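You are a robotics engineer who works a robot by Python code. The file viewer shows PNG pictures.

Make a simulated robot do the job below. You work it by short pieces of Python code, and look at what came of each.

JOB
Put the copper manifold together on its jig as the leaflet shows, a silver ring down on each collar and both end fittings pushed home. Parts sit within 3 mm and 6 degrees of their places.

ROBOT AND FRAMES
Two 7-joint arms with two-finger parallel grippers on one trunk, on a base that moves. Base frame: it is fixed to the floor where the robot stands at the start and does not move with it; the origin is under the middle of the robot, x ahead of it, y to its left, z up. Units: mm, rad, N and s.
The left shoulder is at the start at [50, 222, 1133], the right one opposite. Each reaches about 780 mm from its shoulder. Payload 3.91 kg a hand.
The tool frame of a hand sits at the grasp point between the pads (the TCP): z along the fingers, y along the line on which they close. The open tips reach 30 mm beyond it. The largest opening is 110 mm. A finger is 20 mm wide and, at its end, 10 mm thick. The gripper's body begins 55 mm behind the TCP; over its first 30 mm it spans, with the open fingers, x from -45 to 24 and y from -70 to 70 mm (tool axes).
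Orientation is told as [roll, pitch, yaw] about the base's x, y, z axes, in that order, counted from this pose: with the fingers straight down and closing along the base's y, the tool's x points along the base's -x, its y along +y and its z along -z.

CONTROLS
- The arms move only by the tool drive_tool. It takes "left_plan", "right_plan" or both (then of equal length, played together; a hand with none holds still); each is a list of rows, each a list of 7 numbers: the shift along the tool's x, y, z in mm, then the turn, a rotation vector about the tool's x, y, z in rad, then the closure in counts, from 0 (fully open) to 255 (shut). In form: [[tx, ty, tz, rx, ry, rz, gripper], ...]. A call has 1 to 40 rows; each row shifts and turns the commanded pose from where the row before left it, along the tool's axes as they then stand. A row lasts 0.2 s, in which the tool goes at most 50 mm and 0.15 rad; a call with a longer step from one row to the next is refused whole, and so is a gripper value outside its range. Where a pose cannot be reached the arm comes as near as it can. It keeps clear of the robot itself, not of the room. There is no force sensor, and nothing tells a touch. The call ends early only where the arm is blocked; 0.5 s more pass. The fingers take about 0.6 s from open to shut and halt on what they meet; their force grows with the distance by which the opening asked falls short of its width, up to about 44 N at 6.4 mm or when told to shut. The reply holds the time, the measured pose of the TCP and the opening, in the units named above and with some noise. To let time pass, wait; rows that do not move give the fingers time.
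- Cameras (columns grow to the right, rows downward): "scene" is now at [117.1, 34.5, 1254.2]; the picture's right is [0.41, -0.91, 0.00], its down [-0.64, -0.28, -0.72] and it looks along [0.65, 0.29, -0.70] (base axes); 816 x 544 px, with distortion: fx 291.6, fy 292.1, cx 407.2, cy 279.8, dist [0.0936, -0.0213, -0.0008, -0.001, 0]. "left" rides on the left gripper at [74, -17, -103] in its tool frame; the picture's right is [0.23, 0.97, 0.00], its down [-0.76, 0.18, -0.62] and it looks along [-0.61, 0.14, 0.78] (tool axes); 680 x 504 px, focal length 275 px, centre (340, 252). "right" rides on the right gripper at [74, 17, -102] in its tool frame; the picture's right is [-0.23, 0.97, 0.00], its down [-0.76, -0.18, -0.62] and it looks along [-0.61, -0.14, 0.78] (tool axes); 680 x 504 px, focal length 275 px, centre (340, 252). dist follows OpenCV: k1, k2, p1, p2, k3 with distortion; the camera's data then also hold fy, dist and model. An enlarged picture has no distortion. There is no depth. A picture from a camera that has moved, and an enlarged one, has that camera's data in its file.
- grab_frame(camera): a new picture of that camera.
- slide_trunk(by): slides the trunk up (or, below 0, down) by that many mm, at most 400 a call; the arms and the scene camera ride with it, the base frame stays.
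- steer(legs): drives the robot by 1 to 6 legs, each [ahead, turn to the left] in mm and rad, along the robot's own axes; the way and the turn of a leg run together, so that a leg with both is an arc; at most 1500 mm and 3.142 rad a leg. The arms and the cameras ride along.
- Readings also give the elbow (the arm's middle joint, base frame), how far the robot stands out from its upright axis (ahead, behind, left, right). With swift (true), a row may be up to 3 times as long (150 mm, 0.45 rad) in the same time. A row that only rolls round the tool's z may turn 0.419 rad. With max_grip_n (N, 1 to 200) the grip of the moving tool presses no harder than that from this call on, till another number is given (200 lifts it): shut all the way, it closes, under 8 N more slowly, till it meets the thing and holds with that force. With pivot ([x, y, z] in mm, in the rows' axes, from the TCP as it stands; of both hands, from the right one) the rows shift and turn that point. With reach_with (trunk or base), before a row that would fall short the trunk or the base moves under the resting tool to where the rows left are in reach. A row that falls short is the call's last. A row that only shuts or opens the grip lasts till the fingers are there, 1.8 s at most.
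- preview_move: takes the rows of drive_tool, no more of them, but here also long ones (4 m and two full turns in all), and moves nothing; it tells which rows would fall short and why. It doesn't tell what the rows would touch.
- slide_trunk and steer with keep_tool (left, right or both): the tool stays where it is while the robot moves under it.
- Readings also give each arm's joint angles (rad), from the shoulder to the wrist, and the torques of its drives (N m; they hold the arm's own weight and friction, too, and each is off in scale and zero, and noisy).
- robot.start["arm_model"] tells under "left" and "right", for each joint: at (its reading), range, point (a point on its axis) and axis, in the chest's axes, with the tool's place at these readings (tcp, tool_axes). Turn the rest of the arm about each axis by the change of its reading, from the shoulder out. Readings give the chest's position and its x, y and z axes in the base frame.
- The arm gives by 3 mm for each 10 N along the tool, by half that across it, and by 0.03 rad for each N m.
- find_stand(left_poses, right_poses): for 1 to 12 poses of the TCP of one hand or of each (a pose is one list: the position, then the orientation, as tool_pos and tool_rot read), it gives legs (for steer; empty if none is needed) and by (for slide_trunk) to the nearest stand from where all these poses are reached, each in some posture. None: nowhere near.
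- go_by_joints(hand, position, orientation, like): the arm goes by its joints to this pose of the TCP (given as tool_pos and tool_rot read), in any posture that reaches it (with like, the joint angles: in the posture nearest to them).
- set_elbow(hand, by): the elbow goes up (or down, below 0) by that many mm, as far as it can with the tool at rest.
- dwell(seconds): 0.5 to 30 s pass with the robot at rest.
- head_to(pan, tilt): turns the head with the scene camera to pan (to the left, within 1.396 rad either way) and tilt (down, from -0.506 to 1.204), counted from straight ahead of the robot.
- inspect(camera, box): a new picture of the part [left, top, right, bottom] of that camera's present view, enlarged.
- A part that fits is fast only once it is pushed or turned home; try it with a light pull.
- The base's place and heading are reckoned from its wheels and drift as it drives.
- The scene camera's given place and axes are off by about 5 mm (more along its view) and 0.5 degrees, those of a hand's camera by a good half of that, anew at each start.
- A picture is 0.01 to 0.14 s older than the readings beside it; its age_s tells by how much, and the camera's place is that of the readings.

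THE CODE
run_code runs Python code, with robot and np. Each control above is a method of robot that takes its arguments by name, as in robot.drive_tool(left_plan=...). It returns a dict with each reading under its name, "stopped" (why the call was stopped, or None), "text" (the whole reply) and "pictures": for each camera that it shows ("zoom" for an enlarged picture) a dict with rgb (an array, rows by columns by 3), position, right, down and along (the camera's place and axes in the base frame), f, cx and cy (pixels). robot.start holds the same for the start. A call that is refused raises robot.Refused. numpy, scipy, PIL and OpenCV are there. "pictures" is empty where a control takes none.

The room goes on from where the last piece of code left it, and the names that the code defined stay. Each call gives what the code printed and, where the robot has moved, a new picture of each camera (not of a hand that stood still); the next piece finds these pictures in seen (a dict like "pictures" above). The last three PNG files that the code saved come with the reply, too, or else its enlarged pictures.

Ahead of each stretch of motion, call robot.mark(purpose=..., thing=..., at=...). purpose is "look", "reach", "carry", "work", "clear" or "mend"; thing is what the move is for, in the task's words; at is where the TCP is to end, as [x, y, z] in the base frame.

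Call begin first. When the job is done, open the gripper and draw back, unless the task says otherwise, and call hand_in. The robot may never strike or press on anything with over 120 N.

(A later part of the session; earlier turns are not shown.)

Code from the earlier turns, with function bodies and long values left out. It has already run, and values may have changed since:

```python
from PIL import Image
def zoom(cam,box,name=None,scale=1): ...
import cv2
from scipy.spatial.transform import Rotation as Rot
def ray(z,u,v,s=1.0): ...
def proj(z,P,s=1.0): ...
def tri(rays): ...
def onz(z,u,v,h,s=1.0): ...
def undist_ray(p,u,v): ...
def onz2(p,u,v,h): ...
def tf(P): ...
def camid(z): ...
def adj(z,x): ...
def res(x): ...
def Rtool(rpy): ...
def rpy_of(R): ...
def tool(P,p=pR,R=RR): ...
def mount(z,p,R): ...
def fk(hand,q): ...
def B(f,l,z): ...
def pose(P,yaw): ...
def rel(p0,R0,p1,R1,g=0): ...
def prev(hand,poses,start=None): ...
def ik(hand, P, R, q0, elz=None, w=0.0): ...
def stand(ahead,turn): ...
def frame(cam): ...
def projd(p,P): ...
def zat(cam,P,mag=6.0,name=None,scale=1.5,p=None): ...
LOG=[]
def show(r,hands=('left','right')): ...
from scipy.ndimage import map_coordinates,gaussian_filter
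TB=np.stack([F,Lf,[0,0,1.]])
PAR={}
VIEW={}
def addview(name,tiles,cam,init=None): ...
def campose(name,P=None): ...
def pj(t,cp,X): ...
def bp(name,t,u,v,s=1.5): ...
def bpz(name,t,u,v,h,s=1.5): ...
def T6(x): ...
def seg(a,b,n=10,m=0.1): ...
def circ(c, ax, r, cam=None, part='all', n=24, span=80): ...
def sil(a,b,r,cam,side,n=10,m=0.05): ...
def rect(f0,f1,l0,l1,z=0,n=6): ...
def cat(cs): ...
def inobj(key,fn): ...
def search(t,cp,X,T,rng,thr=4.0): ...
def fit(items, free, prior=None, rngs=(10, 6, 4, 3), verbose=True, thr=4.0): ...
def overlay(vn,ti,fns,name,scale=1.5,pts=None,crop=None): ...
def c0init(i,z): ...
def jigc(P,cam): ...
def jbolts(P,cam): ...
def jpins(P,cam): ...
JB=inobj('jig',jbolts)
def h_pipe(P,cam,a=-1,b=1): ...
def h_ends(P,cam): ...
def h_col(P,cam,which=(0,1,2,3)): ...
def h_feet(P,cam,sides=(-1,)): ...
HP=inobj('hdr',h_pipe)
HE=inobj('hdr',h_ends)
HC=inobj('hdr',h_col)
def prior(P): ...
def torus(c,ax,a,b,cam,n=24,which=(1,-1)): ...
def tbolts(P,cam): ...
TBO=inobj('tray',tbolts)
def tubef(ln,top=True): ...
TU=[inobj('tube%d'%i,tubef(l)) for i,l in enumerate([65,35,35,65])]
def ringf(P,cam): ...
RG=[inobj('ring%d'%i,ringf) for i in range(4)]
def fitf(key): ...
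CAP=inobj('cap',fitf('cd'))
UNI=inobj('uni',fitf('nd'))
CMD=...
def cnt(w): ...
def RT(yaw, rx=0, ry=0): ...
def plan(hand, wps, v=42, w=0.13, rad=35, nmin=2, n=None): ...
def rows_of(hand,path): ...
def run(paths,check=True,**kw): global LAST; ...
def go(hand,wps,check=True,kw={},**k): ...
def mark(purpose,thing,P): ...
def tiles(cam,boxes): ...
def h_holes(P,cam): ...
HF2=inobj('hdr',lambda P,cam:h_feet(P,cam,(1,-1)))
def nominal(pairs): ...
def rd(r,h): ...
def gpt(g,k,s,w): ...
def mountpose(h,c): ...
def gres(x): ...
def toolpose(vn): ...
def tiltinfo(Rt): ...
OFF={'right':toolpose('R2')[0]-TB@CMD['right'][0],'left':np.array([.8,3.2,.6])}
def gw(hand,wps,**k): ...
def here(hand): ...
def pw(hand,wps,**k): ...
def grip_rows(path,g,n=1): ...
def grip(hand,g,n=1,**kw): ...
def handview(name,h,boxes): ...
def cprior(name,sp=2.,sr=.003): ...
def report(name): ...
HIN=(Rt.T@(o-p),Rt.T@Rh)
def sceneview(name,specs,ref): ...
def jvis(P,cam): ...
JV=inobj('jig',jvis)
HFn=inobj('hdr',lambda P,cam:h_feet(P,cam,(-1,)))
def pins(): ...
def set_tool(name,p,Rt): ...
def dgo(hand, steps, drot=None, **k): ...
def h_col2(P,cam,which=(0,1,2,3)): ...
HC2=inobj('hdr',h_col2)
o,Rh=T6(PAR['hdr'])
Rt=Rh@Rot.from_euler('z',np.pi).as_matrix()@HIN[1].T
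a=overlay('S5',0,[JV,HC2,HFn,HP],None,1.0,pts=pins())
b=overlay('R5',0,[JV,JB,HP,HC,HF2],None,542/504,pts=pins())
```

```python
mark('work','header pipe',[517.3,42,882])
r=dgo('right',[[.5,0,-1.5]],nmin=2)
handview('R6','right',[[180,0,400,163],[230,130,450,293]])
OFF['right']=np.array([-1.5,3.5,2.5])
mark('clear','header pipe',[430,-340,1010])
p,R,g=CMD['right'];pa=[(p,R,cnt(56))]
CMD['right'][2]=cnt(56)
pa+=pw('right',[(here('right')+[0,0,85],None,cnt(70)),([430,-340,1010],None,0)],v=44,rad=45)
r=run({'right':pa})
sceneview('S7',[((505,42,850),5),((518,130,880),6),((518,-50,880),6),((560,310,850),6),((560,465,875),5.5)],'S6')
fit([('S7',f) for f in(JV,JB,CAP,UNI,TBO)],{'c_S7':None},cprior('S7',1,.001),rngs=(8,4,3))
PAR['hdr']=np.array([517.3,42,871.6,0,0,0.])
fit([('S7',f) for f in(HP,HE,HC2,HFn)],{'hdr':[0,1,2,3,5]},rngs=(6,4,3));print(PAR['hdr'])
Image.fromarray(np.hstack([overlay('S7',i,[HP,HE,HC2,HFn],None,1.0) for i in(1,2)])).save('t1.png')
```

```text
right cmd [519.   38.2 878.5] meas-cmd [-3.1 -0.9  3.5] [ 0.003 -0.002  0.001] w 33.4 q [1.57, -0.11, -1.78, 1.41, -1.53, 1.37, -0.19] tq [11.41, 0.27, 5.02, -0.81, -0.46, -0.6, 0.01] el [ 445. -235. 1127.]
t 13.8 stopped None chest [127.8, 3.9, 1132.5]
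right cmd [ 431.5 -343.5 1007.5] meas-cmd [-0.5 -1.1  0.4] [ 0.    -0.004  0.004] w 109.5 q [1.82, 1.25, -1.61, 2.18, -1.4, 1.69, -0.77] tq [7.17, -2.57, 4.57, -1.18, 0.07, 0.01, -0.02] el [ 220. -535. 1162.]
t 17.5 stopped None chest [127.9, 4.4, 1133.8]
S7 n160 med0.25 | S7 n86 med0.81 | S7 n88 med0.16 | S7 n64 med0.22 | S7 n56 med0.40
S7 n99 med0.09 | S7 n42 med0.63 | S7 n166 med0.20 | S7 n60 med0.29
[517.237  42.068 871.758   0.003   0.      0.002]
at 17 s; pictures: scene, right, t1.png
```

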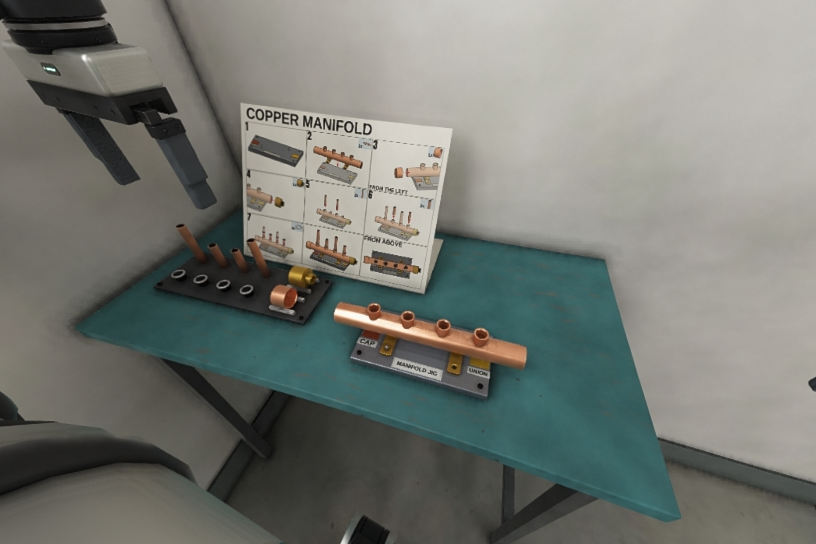

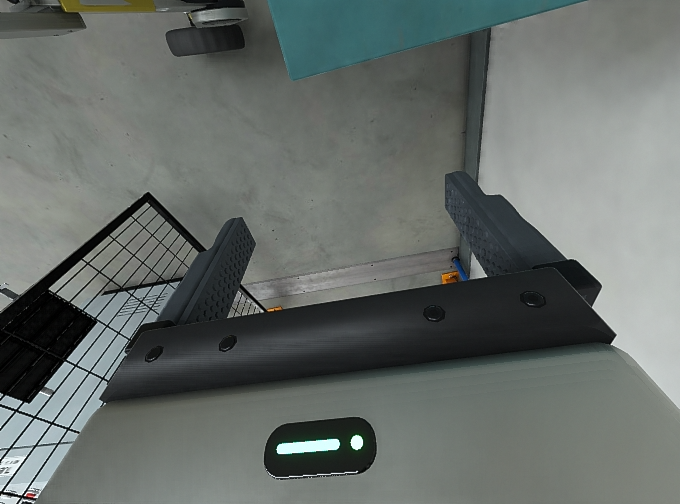

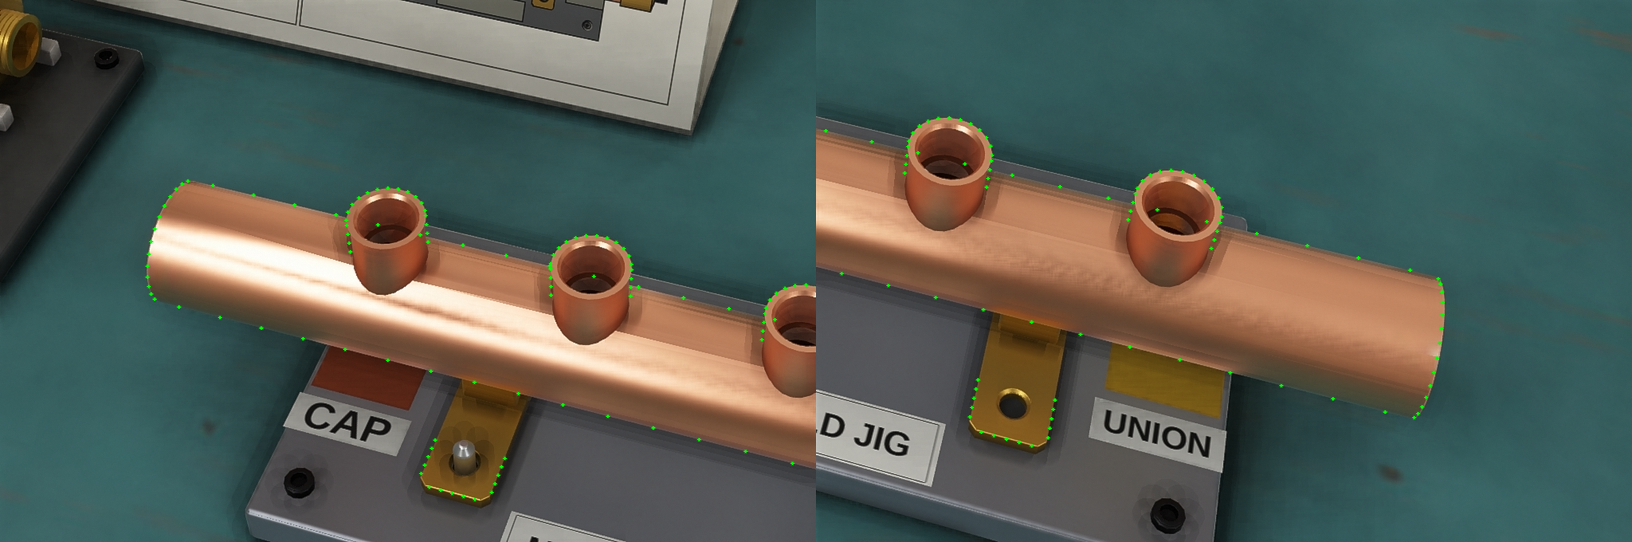

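```python
fit([(v,JB) for v in('S1','R1','S7','R0')],{'jd':[10,11,12,13]},rngs=(4,3));print(PAR['jd'])
hd0=PAR['hd'].copy();PAR['hdr'][3]=0
fit([('S7',f) for f in(HP,HE,HC2,HFn,JV,JB,CAP,UNI,TBO)],{'c_S7':None,'hdr':[0,1,5],'hd':[0,13,2,4]},cprior('S7',1,.001),rngs=(4,3));print(PAR['hdr'],PAR['hd'],campose('S7')[0])
def chest(r=None):
    r=r or LAST;return np.array(r['chest position']),np.array(r['chest axes']).T
def ikW(hand,P,R,q0,elz=None):
    c,A=chest();q,e,el,m=ik(hand,A.T@(TB.T@(np.array(P,float)-OFF[hand])-c),A.T@R,np.array(q0,float),elz);return q,e,TB@(A@el+c),m
def fkW(hand,q):
    c,A=chest();p,R,pts=fk(hand,q);return TB@(A@p+c),TB@A@R,(pts@A.T+c)@TB.T
q0=np.array(LAST['left_joint angles']);print(q0,LAST['left_tool_pos'],LAST['left_tool_rot'])
q1,e,el,m=ikW('left',[533.7,311,935],RT(-np.pi/2),[1.3,1.45,-1.4,1.98,1.45,-1.5,-.9],-10);print(q1,e,el,m)
for s_ in np.linspace(0,1,9):
    p,R,pts=fkW('left',q0+(q1-q0)*s_);print(p.round(0),tiltinfo(R).round(2),pts[3].round(0))
```

```text
S1 n84 med0.14 | R1 n70 med0.15 | S7 n86 med0.30 | R0 n70 med0.12
[ 12.     77.5   107.5   -27.    -15.     75.5   109.5   -51.6   -33.8    40.     97.451  42.755   1.66    4.13   26.     55.7     3.      6.5  ]
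S7 n98 med0.07 | S7 n42 med0.19 | S7 n167 med0.14 | S7 n60 med0.30 | S7 n160 med0.23 | S7 n86 med0.29 | S7 n88 med0.18 | S7 n64 med0.20 | S7 n56 med0.24
[517.24   42.028 871.758   0.      0.     -0.   ] [148.72   17.391  55.571  32.383  10.233  55.631  26.3   -31.518  35.751  10.076   3.3     0.      0.    148.685] [ 246.733   -9.259 1256.295]
[ 0.354  1.988 -0.049  1.988  2.065 -1.695  0.363] [394.9, 437.3, 1107.3] [0.002, -0.002, 0.08]
[ 1.304  1.446 -1.317  2.007  1.537 -1.575 -0.884] 2.6329625744990333e-06 [ 297.47   474.988 1123.8  ] 0.4316892877499743
[ 476.  346. 1108.] [ 0.   -0.   -0.13] [ 217.  465. 1253.]
[ 478.  359. 1084.] [-0.03 -0.01 -0.25] [ 214.  474. 1230.]
[ 482.  366. 1058.] [-0.05 -0.02 -0.39] [ 215.  481. 1207.]
[ 487.  367. 1032.] [-0.06 -0.04 -0.55] [ 221.  485. 1186.]
[ 494.  361. 1007.] [-0.07 -0.05 -0.73] [ 231.  487. 1166.]
[503. 351. 985.] [-0.06 -0.06 -0.92] [ 244.  487. 1150.]
[512. 338. 965.] [-0.04 -0.06 -1.13] [ 260.  485. 1137.]
[523. 323. 948.] [-0.02 -0.04 -1.35] [ 278.  481. 1128.]
[533. 308. 934.] [ 0.    0.   -1.57] [ 297.  475. 1124.]
at 17 s; pictures: none, as the robot has not moved
```

```python
mark('reach','copper end cap',[533.7,311,873])
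Pt=TB.T@(np.array([533.7,311,935])-OFF['left']);Rt=RT(-np.pi/2)
r=robot.go_by_joints(hand='left',position=[float(x) for x in Pt],orientation=[float(x) for x in rpy_of(Rt)],like=[float(x) for x in q1]);LOG.append(r);LAST=r
CMD['left']=[Pt,Rt,0];show(r,['left']);print(TB@(np.array(r['left_tool_pos'])-Pt),np.array(r['left_tool_rot'])-rpy_of(Rt),r['text'].split('\n')[0])
```

```text
t 20.1 stopped None
left pos(table) [533.4 307.7 933.6] rot [0.001, 0.0, -1.364] w 110.1 q [1.19, 1.44, -1.2, 2.0, 1.52, -1.59, -0.89] el [ 297.  475. 1120.]
chest [127.7, 4.1, 1135.1] [124.1, 4.8, 0.079] [432.0, 293.0, 578.0, 561.0]
[ 0.534 -0.124 -0.8  ] [ 0.001  0.    -0.001] clock: 20.1
at 20 s; pictures: scene, left
```

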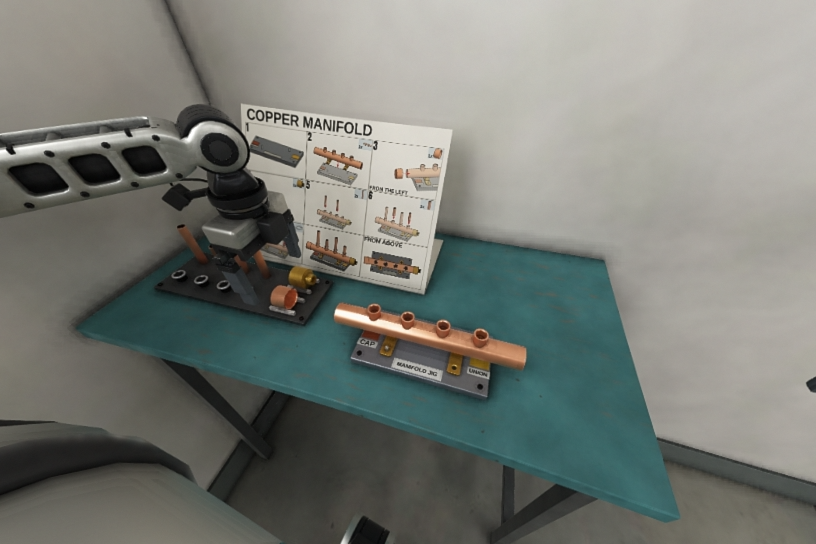

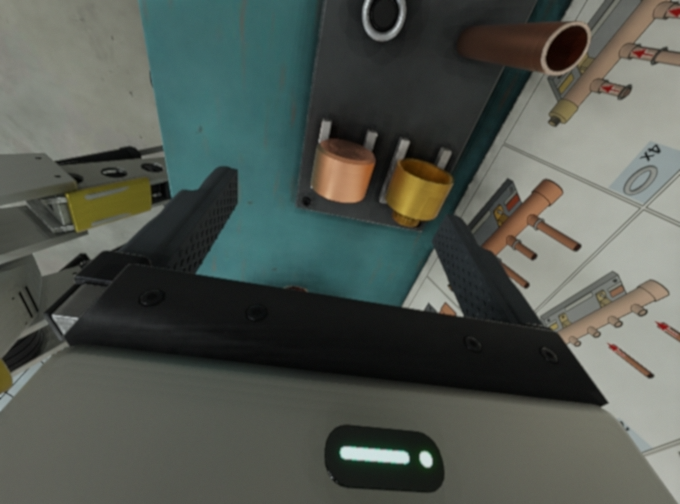

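```python
handview('L8','left',[[285,110,465,243],[330,0,470,100],[450,0,610,118],[330,130,470,234]])
sceneview('S8',[((505,42,850),5),((518,130,880),6),((518,-50,880),6),((560,310,850),6)],'S7')
def sfit(name,extra=()):
    fit([(name,f) for f in(JV,JB,TBO,HP,HC2,HFn)+tuple(extra)],{'c_'+name:None},cprior(name,1.5,.001),rngs=(10,5,3),verbose=False);print(name,campose(name)[0])
sfit('S8',(CAP,UNI))
fit([('L8',f) for f in(CAP,UNI,TBO,RG[0],TU[0])],{'c_L8':None},cprior('L8'),rngs=(16,10,5,3));report('L8')
Image.fromarray(np.hstack([overlay('L8',i,[CAP,UNI,TBO,RG[0],TU[0]],None,1.0) for i in(0,1)])).save('t1.png')
overlay('L8',3,[CAP,UNI],'t2.png');0
```

```text
S8 [ 246.836   -9.202 1257.845]
L8 n50 med1.57 | L8 n88 med0.27 | L8 n38 med0.68 | L8 n32 med0.51 | L8 n21 med0.27
L8 TCP [534.55 310.91 935.14] rpy [-0.    -0.002 -1.575] minus cmd [1.65 3.11 0.74] [-0.002  0.    -0.004] minus reading [1.12 3.23 1.54]
at 20 s; pictures: t1.png, t2.png
```

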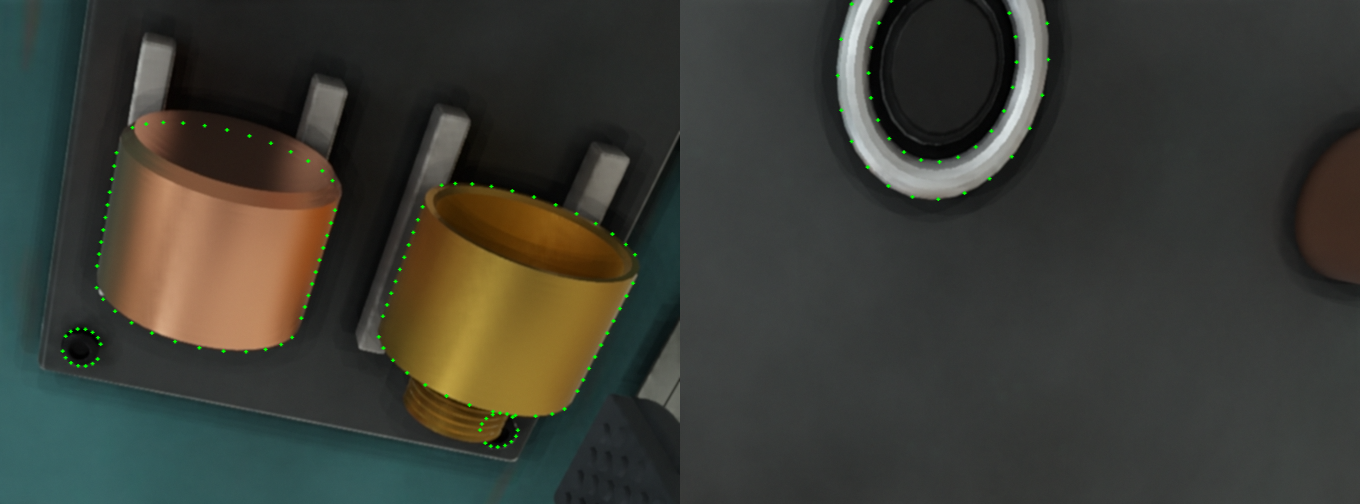

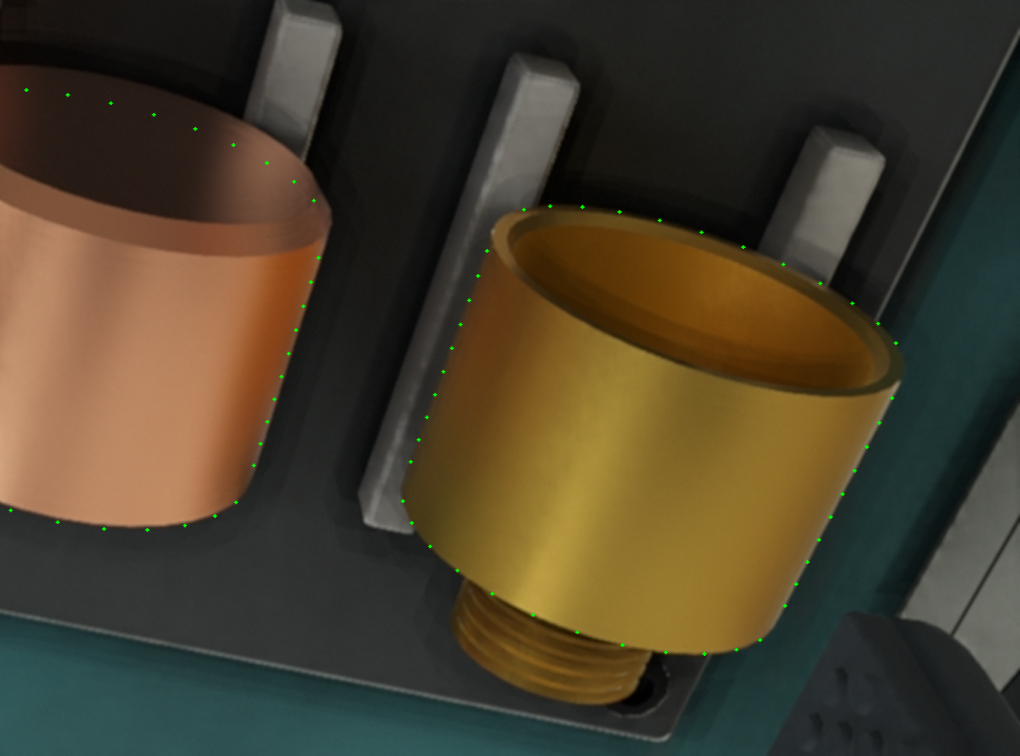

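```python
PAR['cd']=np.array([19.64,25.2,28.,18.])
def capf(P,cam):
    d=P['cd'];cs=[sil([0,0,0],[0,d[1],0],d[0],cam,k,10,.08) for k in(1,-1)]
    cs.append(circ([0,0,0],[0,1,0],d[0],cam,'far' if cam[1]<0 else 'near',12,70))
    cs.append(circ([0,d[1],0],[0,1,0],d[0],cam,'near',12,60))
    if cam[1]>d[2]: cs.append(circ([0,d[2],0],[0,1,0],d[3],cam,'far',12,60))
    return cs
CAP=inobj('cap',capf)
fit([('L8',f) for f in(CAP,UNI,TBO,RG[0],TU[0])]+[(v,f) for v in('S1','S8','L1','R1') for f in(CAP,UNI)],{'c_L8':None,'cd':[0,1,2],'nd':[0,1],'cap':[0,1,2,5],'uni':[0,1,2,5]},cprior('L8'),rngs=(6,4,3));report('L8')
for k in('cd','nd','cap','uni'): print(k,PAR[k])
OFF['left']=toolpose('L8')[0]-TB@CMD['left'][0]
mark('reach','copper end cap',[533.7,311,873])
cf=PAR['cap'][0]
pa=pw('left',[([cf,311,912],RT(-np.pi/2+.002),cnt(46)),([cf,311,873],None,cnt(46))],v=14)
pa=[(P,R,cnt(46)) for P,R,G in pa]
print([round(np.linalg.norm(x[:3]),1) for x in rows_of('left',pa)])
```

```text
L8 n91 med0.28 | L8 n88 med0.21 | L8 n37 med0.35 | L8 n32 med0.43 | L8 n20 med0.17 | S1 n88 med0.24 | S1 n60 med0.16 | S8 n44 med0.23 | S8 n45 med0.16 | L1 n48 med0.39 | L1 n43 med0.56 | R1 n44 med0.50 | R1 n43 med0.42
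L8 TCP [534.7  310.84 935.  ] rpy [-0.    -0.002 -1.574] minus cmd [1.8  3.04 0.6 ] [-0.002  0.    -0.003] minus reading [1.26 3.16 1.4 ]
cd [19.661 25.921 27.829 18.   ]
nd [20.054 26.911 10.3   40.   ]
cap [534.274 297.83  854.307   0.      0.      0.002]
uni [589.977 323.649 854.348   0.      0.      3.141]
[np.float64(2.7), np.float64(8.0), np.float64(11.5), np.float64(14.7), np.float64(14.4), np.float64(8.0), np.float64(2.7)]
at 20 s; pictures: none, as the robot has not moved
```

```python
pa=pw('left',[([cf,311,873],RT(-np.pi/2+.004),cnt(45))],n=9)
pa=[(P,R,cnt(45.5)) for P,R,G in pa]
print([round(float(np.linalg.norm(x[:3])),1) for x in rows_of('left',pa)])
r=run({'left':grip_rows(pa,255)})
handview('L9','left',[[250,140,430,273],[290,180,400,262],[330,0,470,100],[380,150,520,254]])
sceneview('S9',[((505,42,850),5),((518,130,880),6),((518,-50,880),6),((560,310,850),6)],'S8');sfit('S9')
fit([('L9',f) for f in(UNI,TBO,RG[0])],{'c_L9':None},cprior('L9',1.5,.002),rngs=(16,10,5,3));report('L9')
cap_tray=PAR['cap'].copy()
fit([('L9',CAP),('S9',CAP)],{'cap':[0,1,2,3,5]},rngs=(12,6,3));print(PAR['cap'])
p,Rt=toolpose('L9');o,Rh=T6(PAR['cap']);print('cap in tool',Rt.T@(o-p),(Rt.T@Rh)[:,1])
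Image.fromarray(np.hstack([overlay('L9',0,[CAP,UNI,TBO],None,542/504),overlay('S9',3,[CAP,UNI,TBO],None,1.0)])).save('t1.png')
```

```text
[1.5, 4.5, 7.6, 10.6, 13.6, 10.6, 7.6, 4.5, 1.5]
left cmd [532.5 308.  872.4] meas-cmd [-1.   0.3 -1.5] [0.002 0.001 0.001] w 39.5 q [1.06, 1.42, -1.27, 1.98, 1.42, -1.42, -0.88] tq [6.77, 4.45, 4.99, 0.3, 0.03, -0.09, 0.0] el [ 303.  473. 1108.]
t 23.0 stopped None chest [127.7, 4.1, 1135.1]
S9 [ 246.782   -9.312 1257.888]
L9 n26 med0.36 | L9 n13 med0.46 | L9 n14 med1.29
L9 TCP [533.54 311.28 872.7 ] rpy [-0.002 -0.001 -1.568] minus cmd [1.07 3.32 0.3 ] [-0.001  0.002 -0.002] minus reading [2.02 3.   1.8 ]
L9 n101 med0.29 | S9 n29 med0.67
[533.45  297.891 854.815  -0.002   0.     -0.005]
cap in tool [-13.372  -0.082  17.899] [1.    0.007 0.001]
at 23 s; pictures: scene, left, t1.png
```

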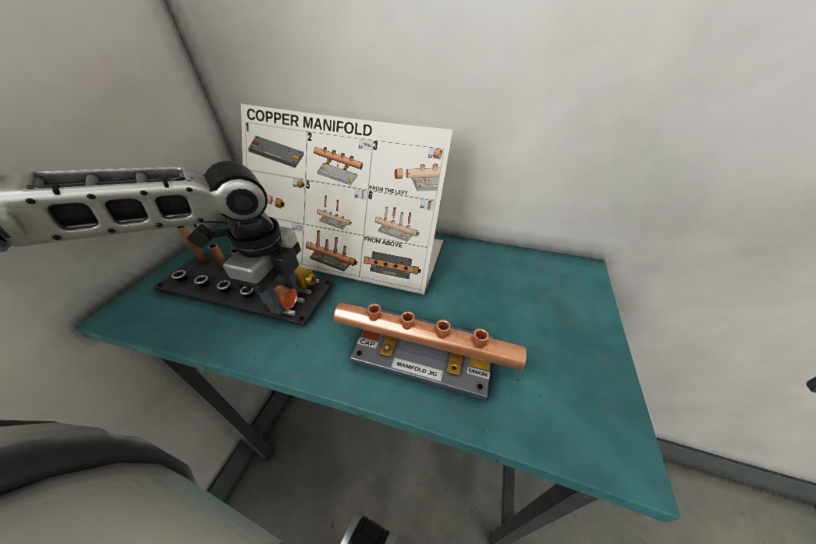

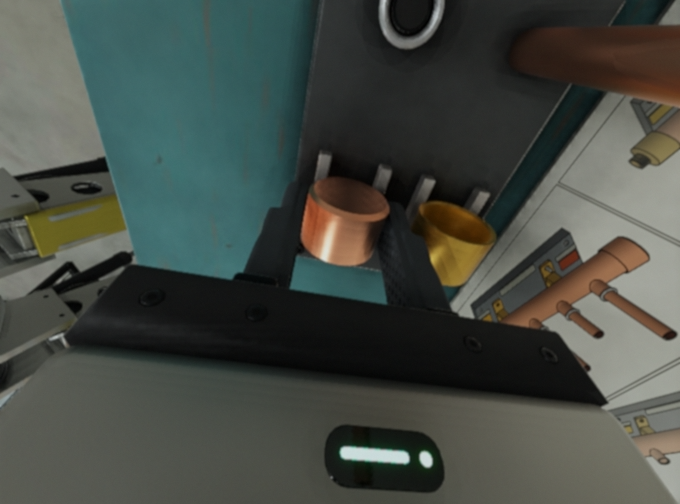

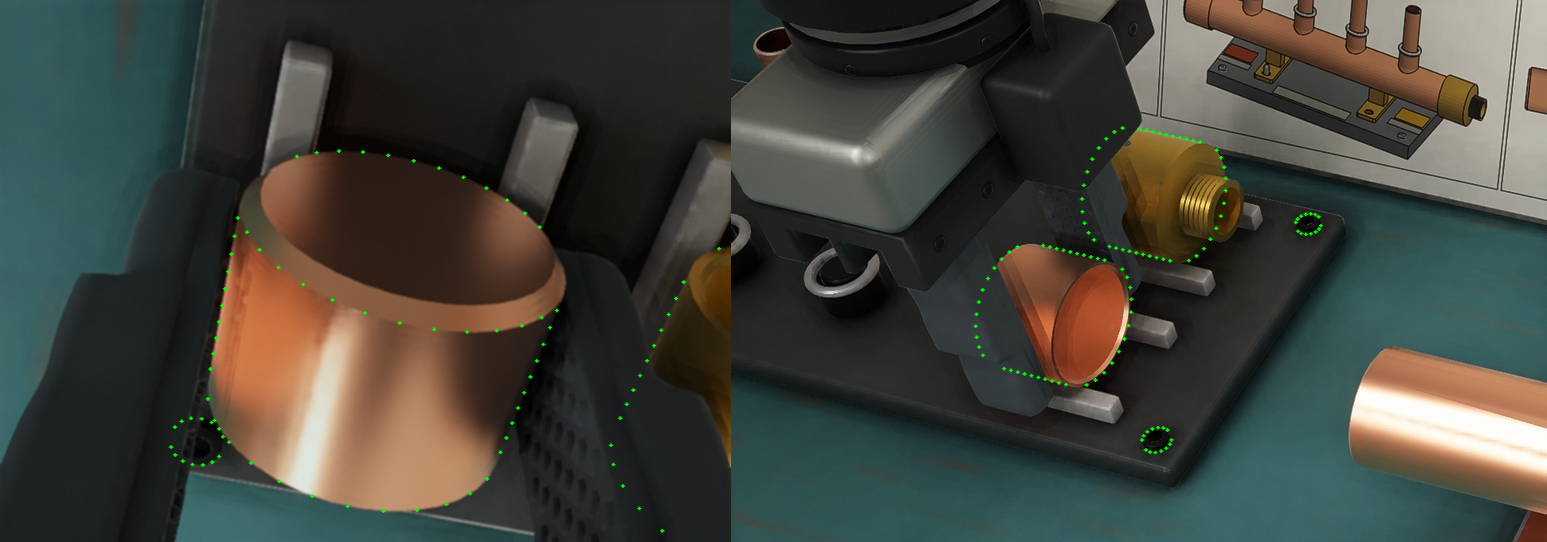

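```python
CIN=(Rt.T@(o-p),Rt.T@Rh)
OFF['left']=np.array([1.3,3.2,.4])
mark('carry','copper end cap',[517.3,208.5,889.7])
r=gw('left',[([533.5,311.3,897],None,None),([517.3,245,891],RT(-np.pi/2+.004),None),([517.3,208.5,889.7],None,None)],v=22,rad=14)
handview('L10','left',[[250,150,430,283],[290,200,400,282],[200,100,500,322]])
sceneview('S10',[((505,42,850),5),((518,170,875),6),((518,-50,880),6),((560,310,850),6)],'S9');sfit('S10',(UNI,))
Image.fromarray(np.hstack([cv2.resize(VIEW['L10']['tiles'][0]['rgb'],(731,542)),VIEW['S10']['tiles'][1]['rgb']])).save('t1.png')
```

```text
left cmd [516.  205.3 889.3] meas-cmd [-0.5 -0.7 -0.9] [0.002 0.001 0.001] w 39.5 q [1.14, 1.2, -1.29, 2.14, 1.38, -1.56, -0.51] tq [7.89, 3.11, 4.9, 0.3, -0.08, 0.07, -0.06] el [ 354.  446. 1086.]
t 25.1 stopped None chest [127.6, 4.1, 1135.5]
S10 [ 246.718   -9.279 1258.231]
at 25 s; pictures: scene, left, t1.png
```

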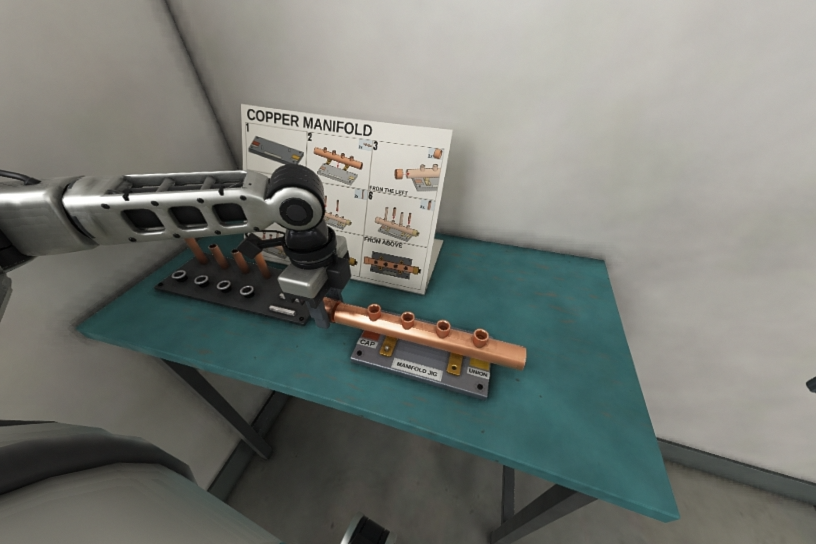

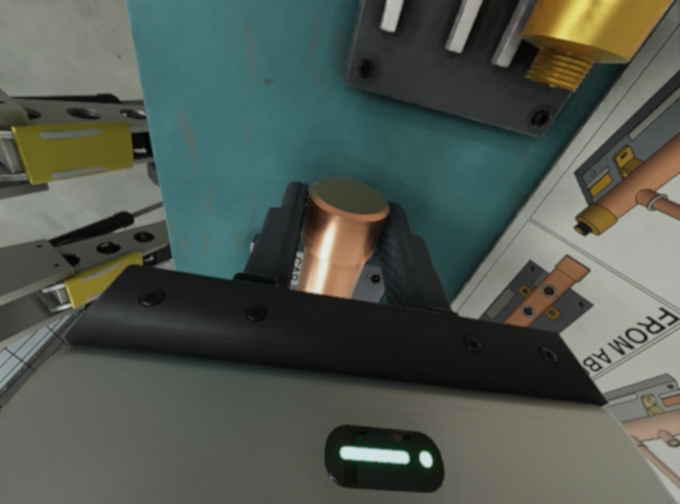

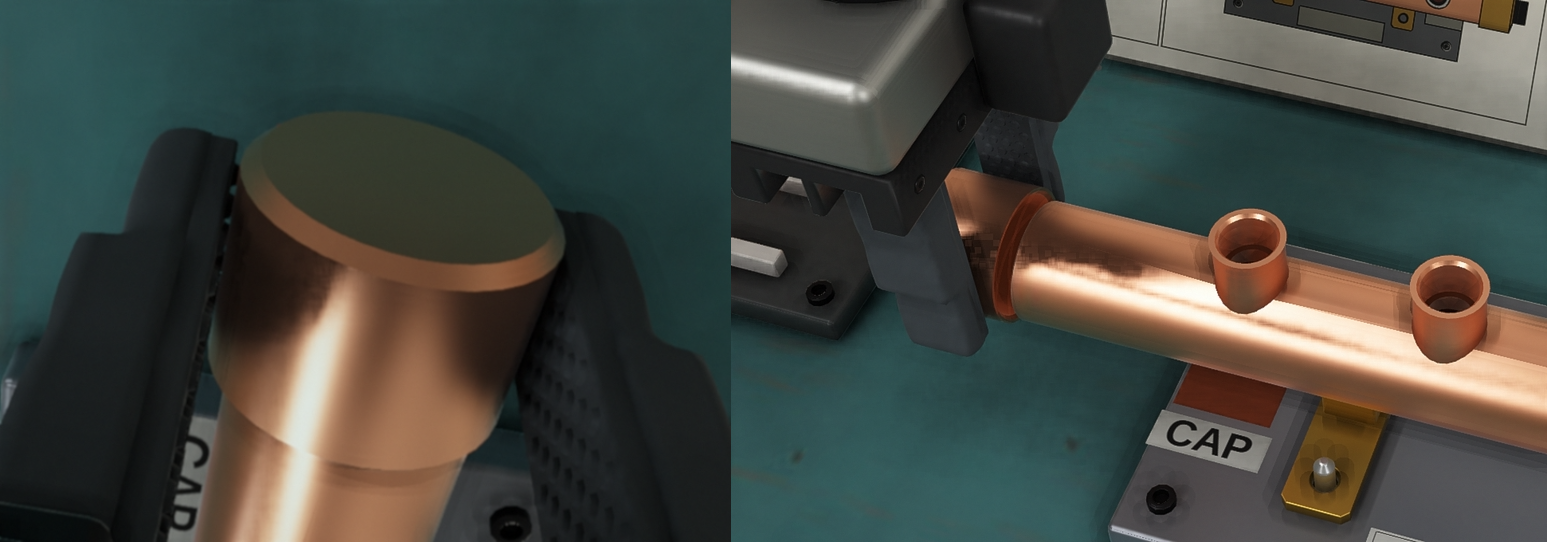

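```python
def addtiles(name,boxes):
    for t in tiles(VIEW[name]['cam'],boxes):
        t['img']=gaussian_filter(t['rgb'].astype(np.float32),(0.8,0.8,0));VIEW[name]['tiles'].append(t)
addtiles('L10',[[340,20,470,116],[490,0,680,140],[280,230,400,319]])
def pipe_part(a,b,n=14): return inobj('hdr',lambda P,cam:[sil([0,a,0],[0,b,0],P['hd'][1],cam,k,n,.02) for k in(1,-1)])
PL=pipe_part(112,143)
PAR['cap']=np.array([517.3,194.9,871.7,0,0,0.])
fit([('L10',f) for f in(PL,TBO,UNI,JB)],{'c_L10':None},cprior('L10',1.5,.002),rngs=(12,8,4,3));report('L10')
p,Rt=toolpose('L10');print('cap from grip',p+Rt@CIN[0],(Rt@CIN[1])[:,1])
PAR['cap']=np.r_[p+Rt@CIN[0],Rot.from_matrix(Rt@CIN[1]).as_rotvec()]
fit([('L10',CAP)],{'cap':[0,1,2,3,5]},rngs=(6,3));print('hand only',PAR['cap'])
def capS(P,cam):
    d=P['cd'];return [sil([0,0,0],[0,d[1],0],d[0],cam,1,12,.08),sil([0,0,0],[0,d[1],0],d[0],cam,-1,12,.08),circ([0,0,0],[0,1,0],d[0],cam,'near',20,85)]
CAPS=inobj('cap',capS)
fit([('L10',CAP),('S10',CAPS)],{'cap':[0,1,2,3,5]},rngs=(4,3));print('both',PAR['cap'],'pipe',PAR['hdr'])
a=overlay('L10',0,[CAP,PL,JB],None,542/504);b=overlay('S10',1,[CAPS,PL],None,3.0,crop=(500,420,1300,1020))
Image.fromarray(np.hstack([a,b[:542]])).save('t1.png')
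```

```text
L10 n85 med0.73 | L10 n24 med0.56 | L10 n19 med0.86 | L10 n45 med0.70
L10 TCP [516.5  208.5  891.47] rpy [ 0.002 -0.001 -1.564] minus cmd [0.5  3.2  2.17] [-0.001 -0.002  0.003] minus reading [1.05 3.93 3.07]
cap from grip [516.555 195.116 873.575] [ 0.     1.    -0.001]
L10 n166 med0.35
hand only [516.694 194.941 873.242  -0.     -0.004   0.002]
L10 n164 med0.33 | S10 n72 med0.48
both [516.774 194.861 873.127  -0.     -0.004   0.004] pipe [517.24   42.028 871.758   0.      0.     -0.   ]
at 25 s; pictures: t1.png
```

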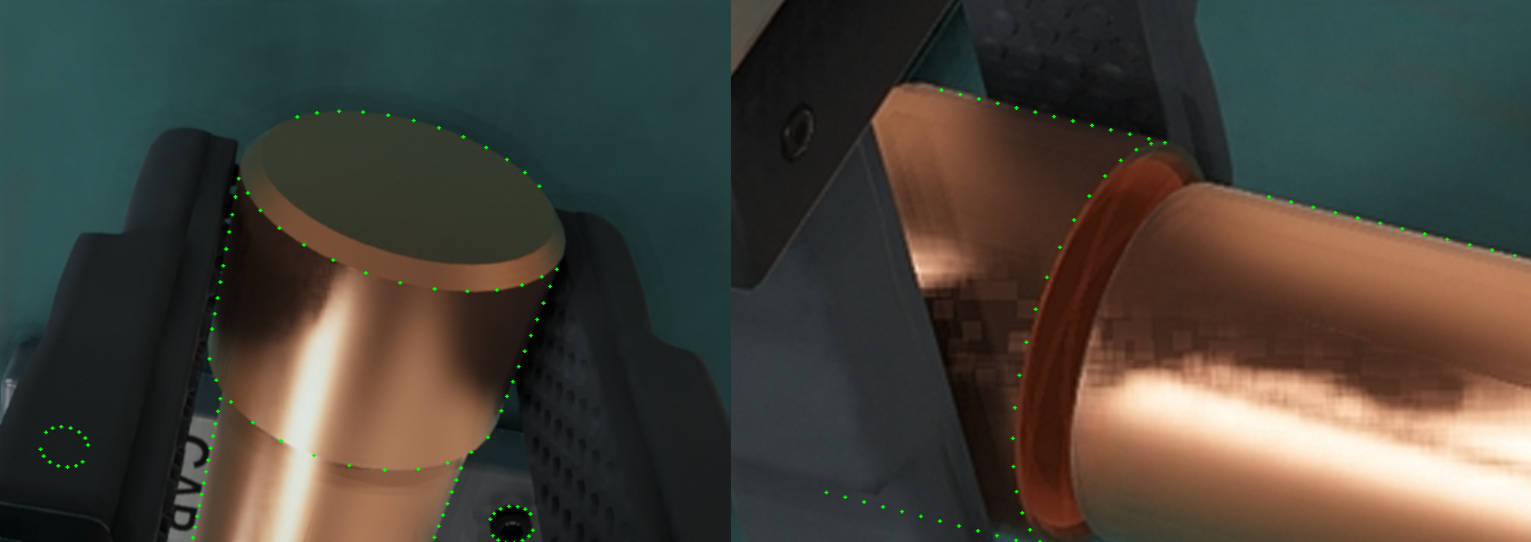

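```python
def midline(vn,a,b,r,n=16,rngs=(6,4,3),tiles_=None):
    # lateral offset (across the view) of a cylinder's centre line from the segment a-b, and its radius
    a=np.array(a,float);b=np.array(b,float);cam=campose(vn)[0];ax=(b-a)/np.linalg.norm(b-a);e=np.cross(ax,cam-a);e/=np.linalg.norm(e)
    PAR['_m']=np.array([0,r],float)
    fn=lambda P,cam:cat([sil(a+e*P['_m'][0],b+e*P['_m'][0],P['_m'][1],cam,k,n,.02) for k in(1,-1)])
    fit([(vn,fn)],{'_m':None},rngs=rngs,verbose=False);return e,PAR['_m'].copy(),fn
A=lambda l:[517.24,l,871.76]
e1,m1,_=midline('L10',A(160),A(183),17.4,rngs=(8,5,3));e2,m2,_=midline('L10',A(196),A(219),19.66,rngs=(10,5,3));print(e1,m1,m2)
e3,m3,_=midline('S10',A(150),A(188),17.4);print(e3,m3)
PAR['_m']=np.array([0.,0.,19.66])
fn=lambda P,cam:cat([circ(np.array(A(194.9+P['_m'][1]))+e3*P['_m'][0],[0,1,0],P['_m'][2],cam,'near',40,100)]+[sil(np.array(A(195.5))+e3*P['_m'][0],np.array(A(202))+e3*P['_m'][0],P['_m'][2],cam,k,8) for k in(1,-1)])
fit([('S10',fn)],{'_m':None},rngs=(4,3));print(PAR['_m'])
M=np.array([e1[[0,2]],e3[[0,2]]]);print('cap - pipe (f,z)',np.linalg.solve(M,[m2[0]-m1[0],PAR['_m'][0]-m3[0]]))
b=overlay('S10',1,[fn,PL],'t1.png',4.0,crop=(900,650,1500,1400))
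```

```text
[ 0.987 -0.     0.159] [-0.036 17.47 ] [-0.388 19.991]
[ 0.819 -0.     0.573] [ 0.014 17.389]
S10 n112 med0.30
[ 0.649 -0.164 19.559]
cap - pipe (f,z) [-0.695  2.101]
at 25 s; pictures: t1.png
```

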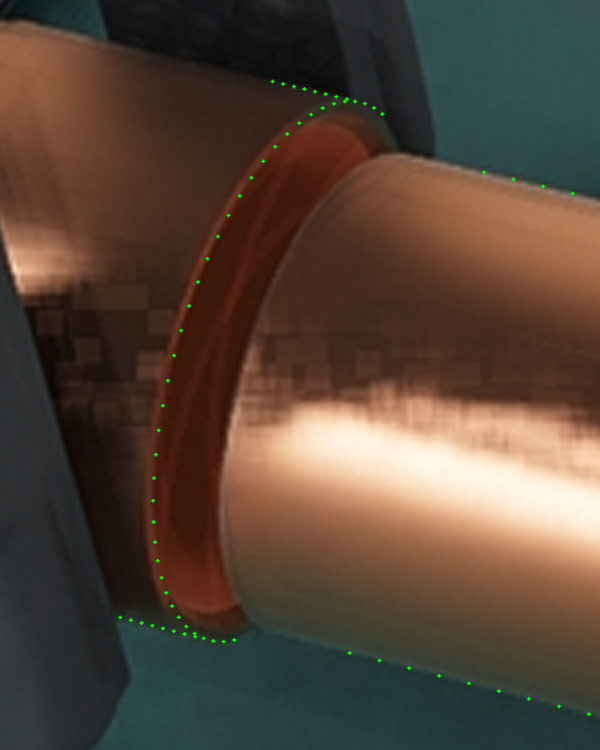

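```python
r=dgo('left',[[.6,-3.2,-1.6]],drot=[0,0,-.003],nmin=2)
def capcheck(i,ml,ref):
    L='L%d'%i;S='S%d'%i
    handview(L,'left',[[250,150,430,283],[290,200,400,282],[280,230,400,319],[340,20,470,116],[490,0,680,140]])
    sceneview(S,[((505,42,850),5),((518,170,875),6),((518,-50,880),6),((560,310,850),6)],ref);sfit(S,(UNI,))
    set_tool(L,np.array([517.3,ml+13.4,889.7]),TB@CMD['left'][1])
    fit([(L,f) for f in(PL,TBO,UNI,JB)],{'c_'+L:None},cprior(L,1.5,.002),rngs=(12,8,4,3),verbose=False);report(L)
    e1,m1,_=midline(L,A(160),A(ml-8),17.4,rngs=(8,5,3));e2,m2,_=midline(L,A(ml+1),A(ml+24),19.66,rngs=(10,5,3))
    e3,m3,_=midline(S,A(150),A(ml-4),17.4)
    PAR['_m']=np.array([0.,0.,19.66])
    fn=lambda P,cam:cat([circ(np.array(A(ml+P['_m'][1]))+e3*P['_m'][0],[0,1,0],P['_m'][2],cam,'near',40,100)]+[sil(np.array(A(ml+.6))+e3*P['_m'][0],np.array(A(ml+7))+e3*P['_m'][0],P['_m'][2],cam,k,8) for k in(1,-1)])
    fit([(S,fn)],{'_m':None},rngs=(6,4,3));print(m1,m2,m3,PAR['_m'])
    M=np.array([e1[[0,2]],e3[[0,2]]]);print('cap - pipe (f,z)',np.linalg.solve(M,[m2[0]-m1[0],PAR['_m'][0]-m3[0]]),'z by size',(m2[1]/m1[1]*17.39/19.66-1)*120,'mouth l',ml+PAR['_m'][1])
    u,v=(pj(VIEW[S]['tiles'][1],campose(S),np.array(A(ml)))[0]*3).astype(int)
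    b=overlay(S,1,[fn],None,3.0,crop=(u-300,v-271,u+300,v+271))
    Image.fromarray(np.hstack([cv2.resize(VIEW[L]['tiles'][0]['rgb'],(731,542)),b])).save('t1.png')
capcheck(11,191.6,'S10')
```

```text
left cmd [516.6 202.1 887.7] meas-cmd [ 1.9  0.2 -1.6] [-0.     0.001  0.004] w 39.5 q [1.14, 1.18, -1.29, 2.13, 1.37, -1.56, -0.51] tq [8.31, 2.66, 4.96, 0.45, -0.05, -0.02, -0.03] el [ 357.  441. 1084.]
t 25.9 stopped None chest [127.7, 4.1, 1135.5]
S11 [ 246.829   -9.158 1258.205]
L11 TCP [517.87 205.51 889.36] rpy [ 0.001 -0.003 -1.566] minus cmd [1.27 3.41 1.66] [-0.003 -0.001  0.004] minus reading [-0.58  3.21  3.26]
S11 n111 med0.27
[ 0.051 17.357] [ 0.14  20.088] [ 0.026 17.386] [ 0.541 -1.001 19.416]
cap - pipe (f,z) [-0.059  0.982] z by size 2.8442661268430225 mouth l 190.59857888154085
at 26 s; pictures: scene, t1.png
```

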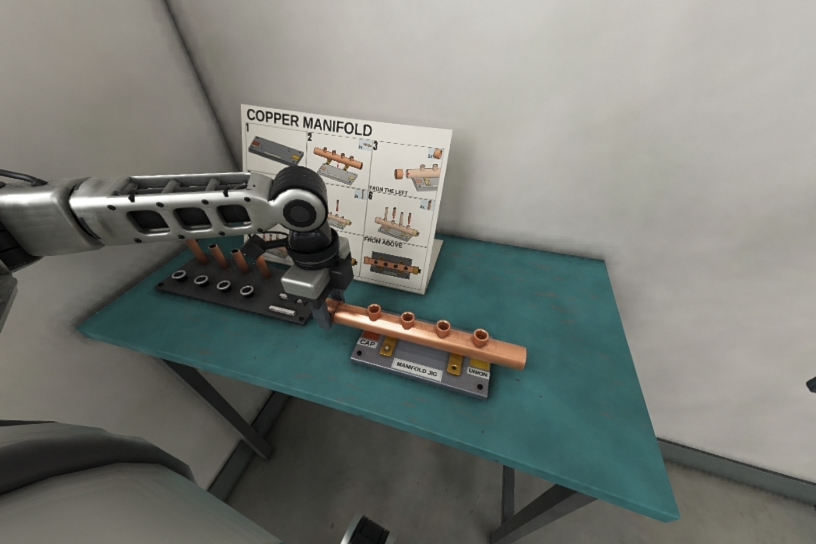

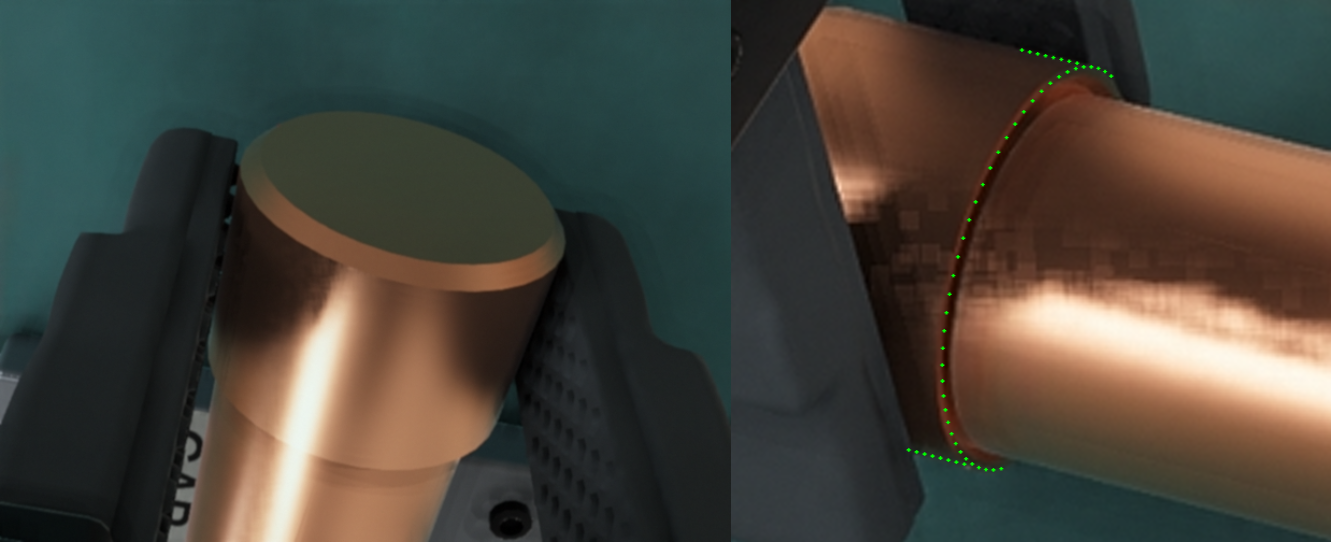

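```python
mark('work','copper end cap',[517.3,178,889])
r=dgo('left',[[0,-1,-.7],[0,-14,-.7]],v=3.5,rad=1)
def look(i,ref,P,name='t1.png',lbox=(250,150,430,283),half=(408,271),sc=1.0):
    S='S%d'%i
    sceneview(S,[((505,42,850),5),((518,150,875),6),((518,-70,880),6),((560,310,850),6)],ref)
    fit([(S,f) for f in(JV,JB,TBO)],{'c_'+S:None},cprior(S,1.,.0007),rngs=(6,4,3),verbose=False)
    h0=PAR['hdr'].copy();fit([(S,f) for f in(HP,HC2,HFn)],{'hdr':[0,1,2,3,5]},rngs=(6,4,3),verbose=False);print('header now',PAR['hdr']);PAR['hdr']=h0
    a=zat('scene',TB.T@np.array(P,float),6);b=zoom('left',lbox)
    Image.fromarray(np.hstack([cv2.resize(b['rgb'],(731,542)),a['rgb']])).save(name)
look(12,'S11',(518,150,875))
```

```text
left cmd [516.6 188.1 887. ] meas-cmd [ 0.4 -1.  -0.7] [0.002 0.001 0.004] w 39.5 q [1.18, 1.14, -1.33, 2.13, 1.38, -1.56, -0.46] tq [8.68, 2.83, 4.85, 0.79, 0.07, 0.16, 0.0] el [ 371.  435. 1085.]
t 27.5 stopped None chest [127.9, 3.0, 1134.6]
header now [517.177  41.959 871.796   0.001   0.     -0.001]
at 28 s; pictures: scene, left, t1.png
```

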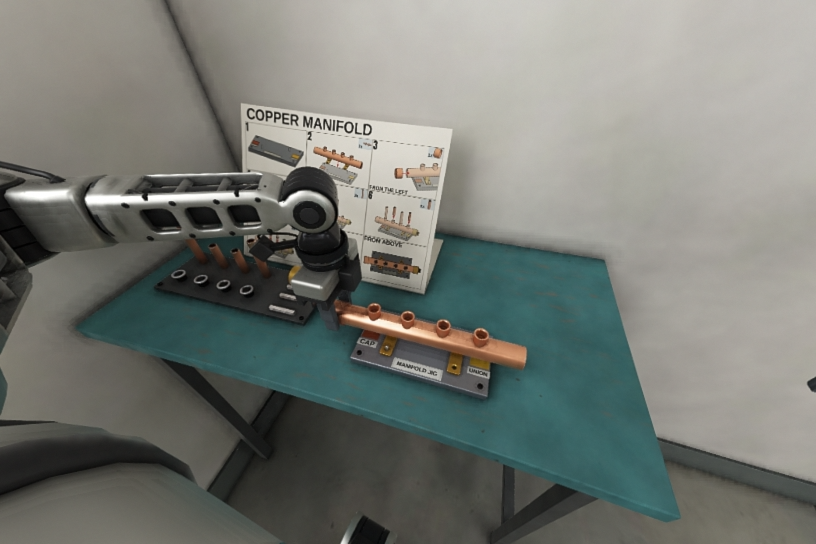

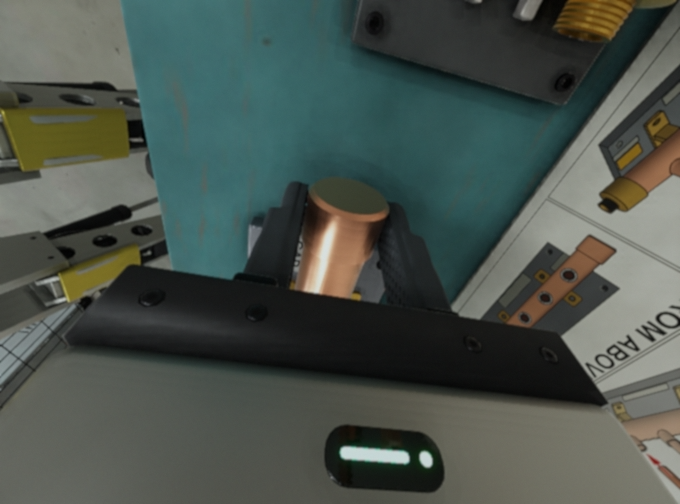

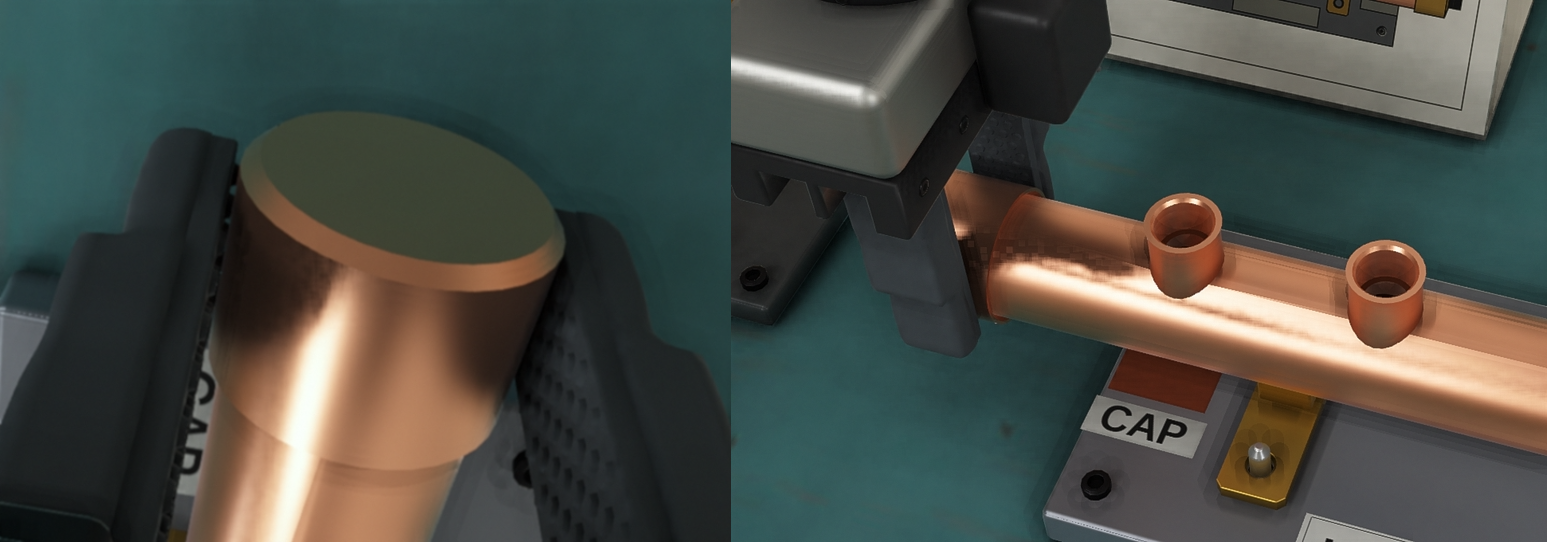

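```python
r=dgo('left',[[0,-12,0]],v=3)
look(13,'S12',(518,150,875))
def mouth(S,ml,key='cd',sgn=1):
    R_=PAR[key][0];PAR['_m']=np.array([0.,0.])
    fn=lambda P,cam:cat([circ(np.array(A(ml+P['_m'][1]))+np.array([.82,0,.57])*P['_m'][0],[0,1,0],R_,cam,'near',40,100)])
    fit([(S,fn)],{'_m':None},lambda P:[P['_m'][0]/.3],rngs=(12,6,4,3),verbose=False);return ml+PAR['_m'][1],PAR['_m'][0]
print(mouth('S11',191),mouth('S12',177),mouth('S13',165.5))
```

```text
left cmd [516.6 176.1 887. ] meas-cmd [1.2 0.2 0. ] [0.002 0.001 0.004] w 39.5 q [1.18, 1.11, -1.33, 2.13, 1.37, -1.57, -0.43] tq [8.89, 1.88, 4.84, 0.41, 0.04, -0.03, 0.01] el [ 377.  429. 1082.]
t 29.0 stopped None chest [127.9, 3.1, 1134.7]
header now [517.026  41.902 871.772   0.001   0.     -0.004]
(np.float64(190.49669108498918), np.float64(0.10864253038713732)) (np.float64(177.2907927877686), np.float64(0.10361135773247569)) (np.float64(166.2667680712029), np.float64(0.12797400260216132))
at 29 s; pictures: scene, left, t1.png
```

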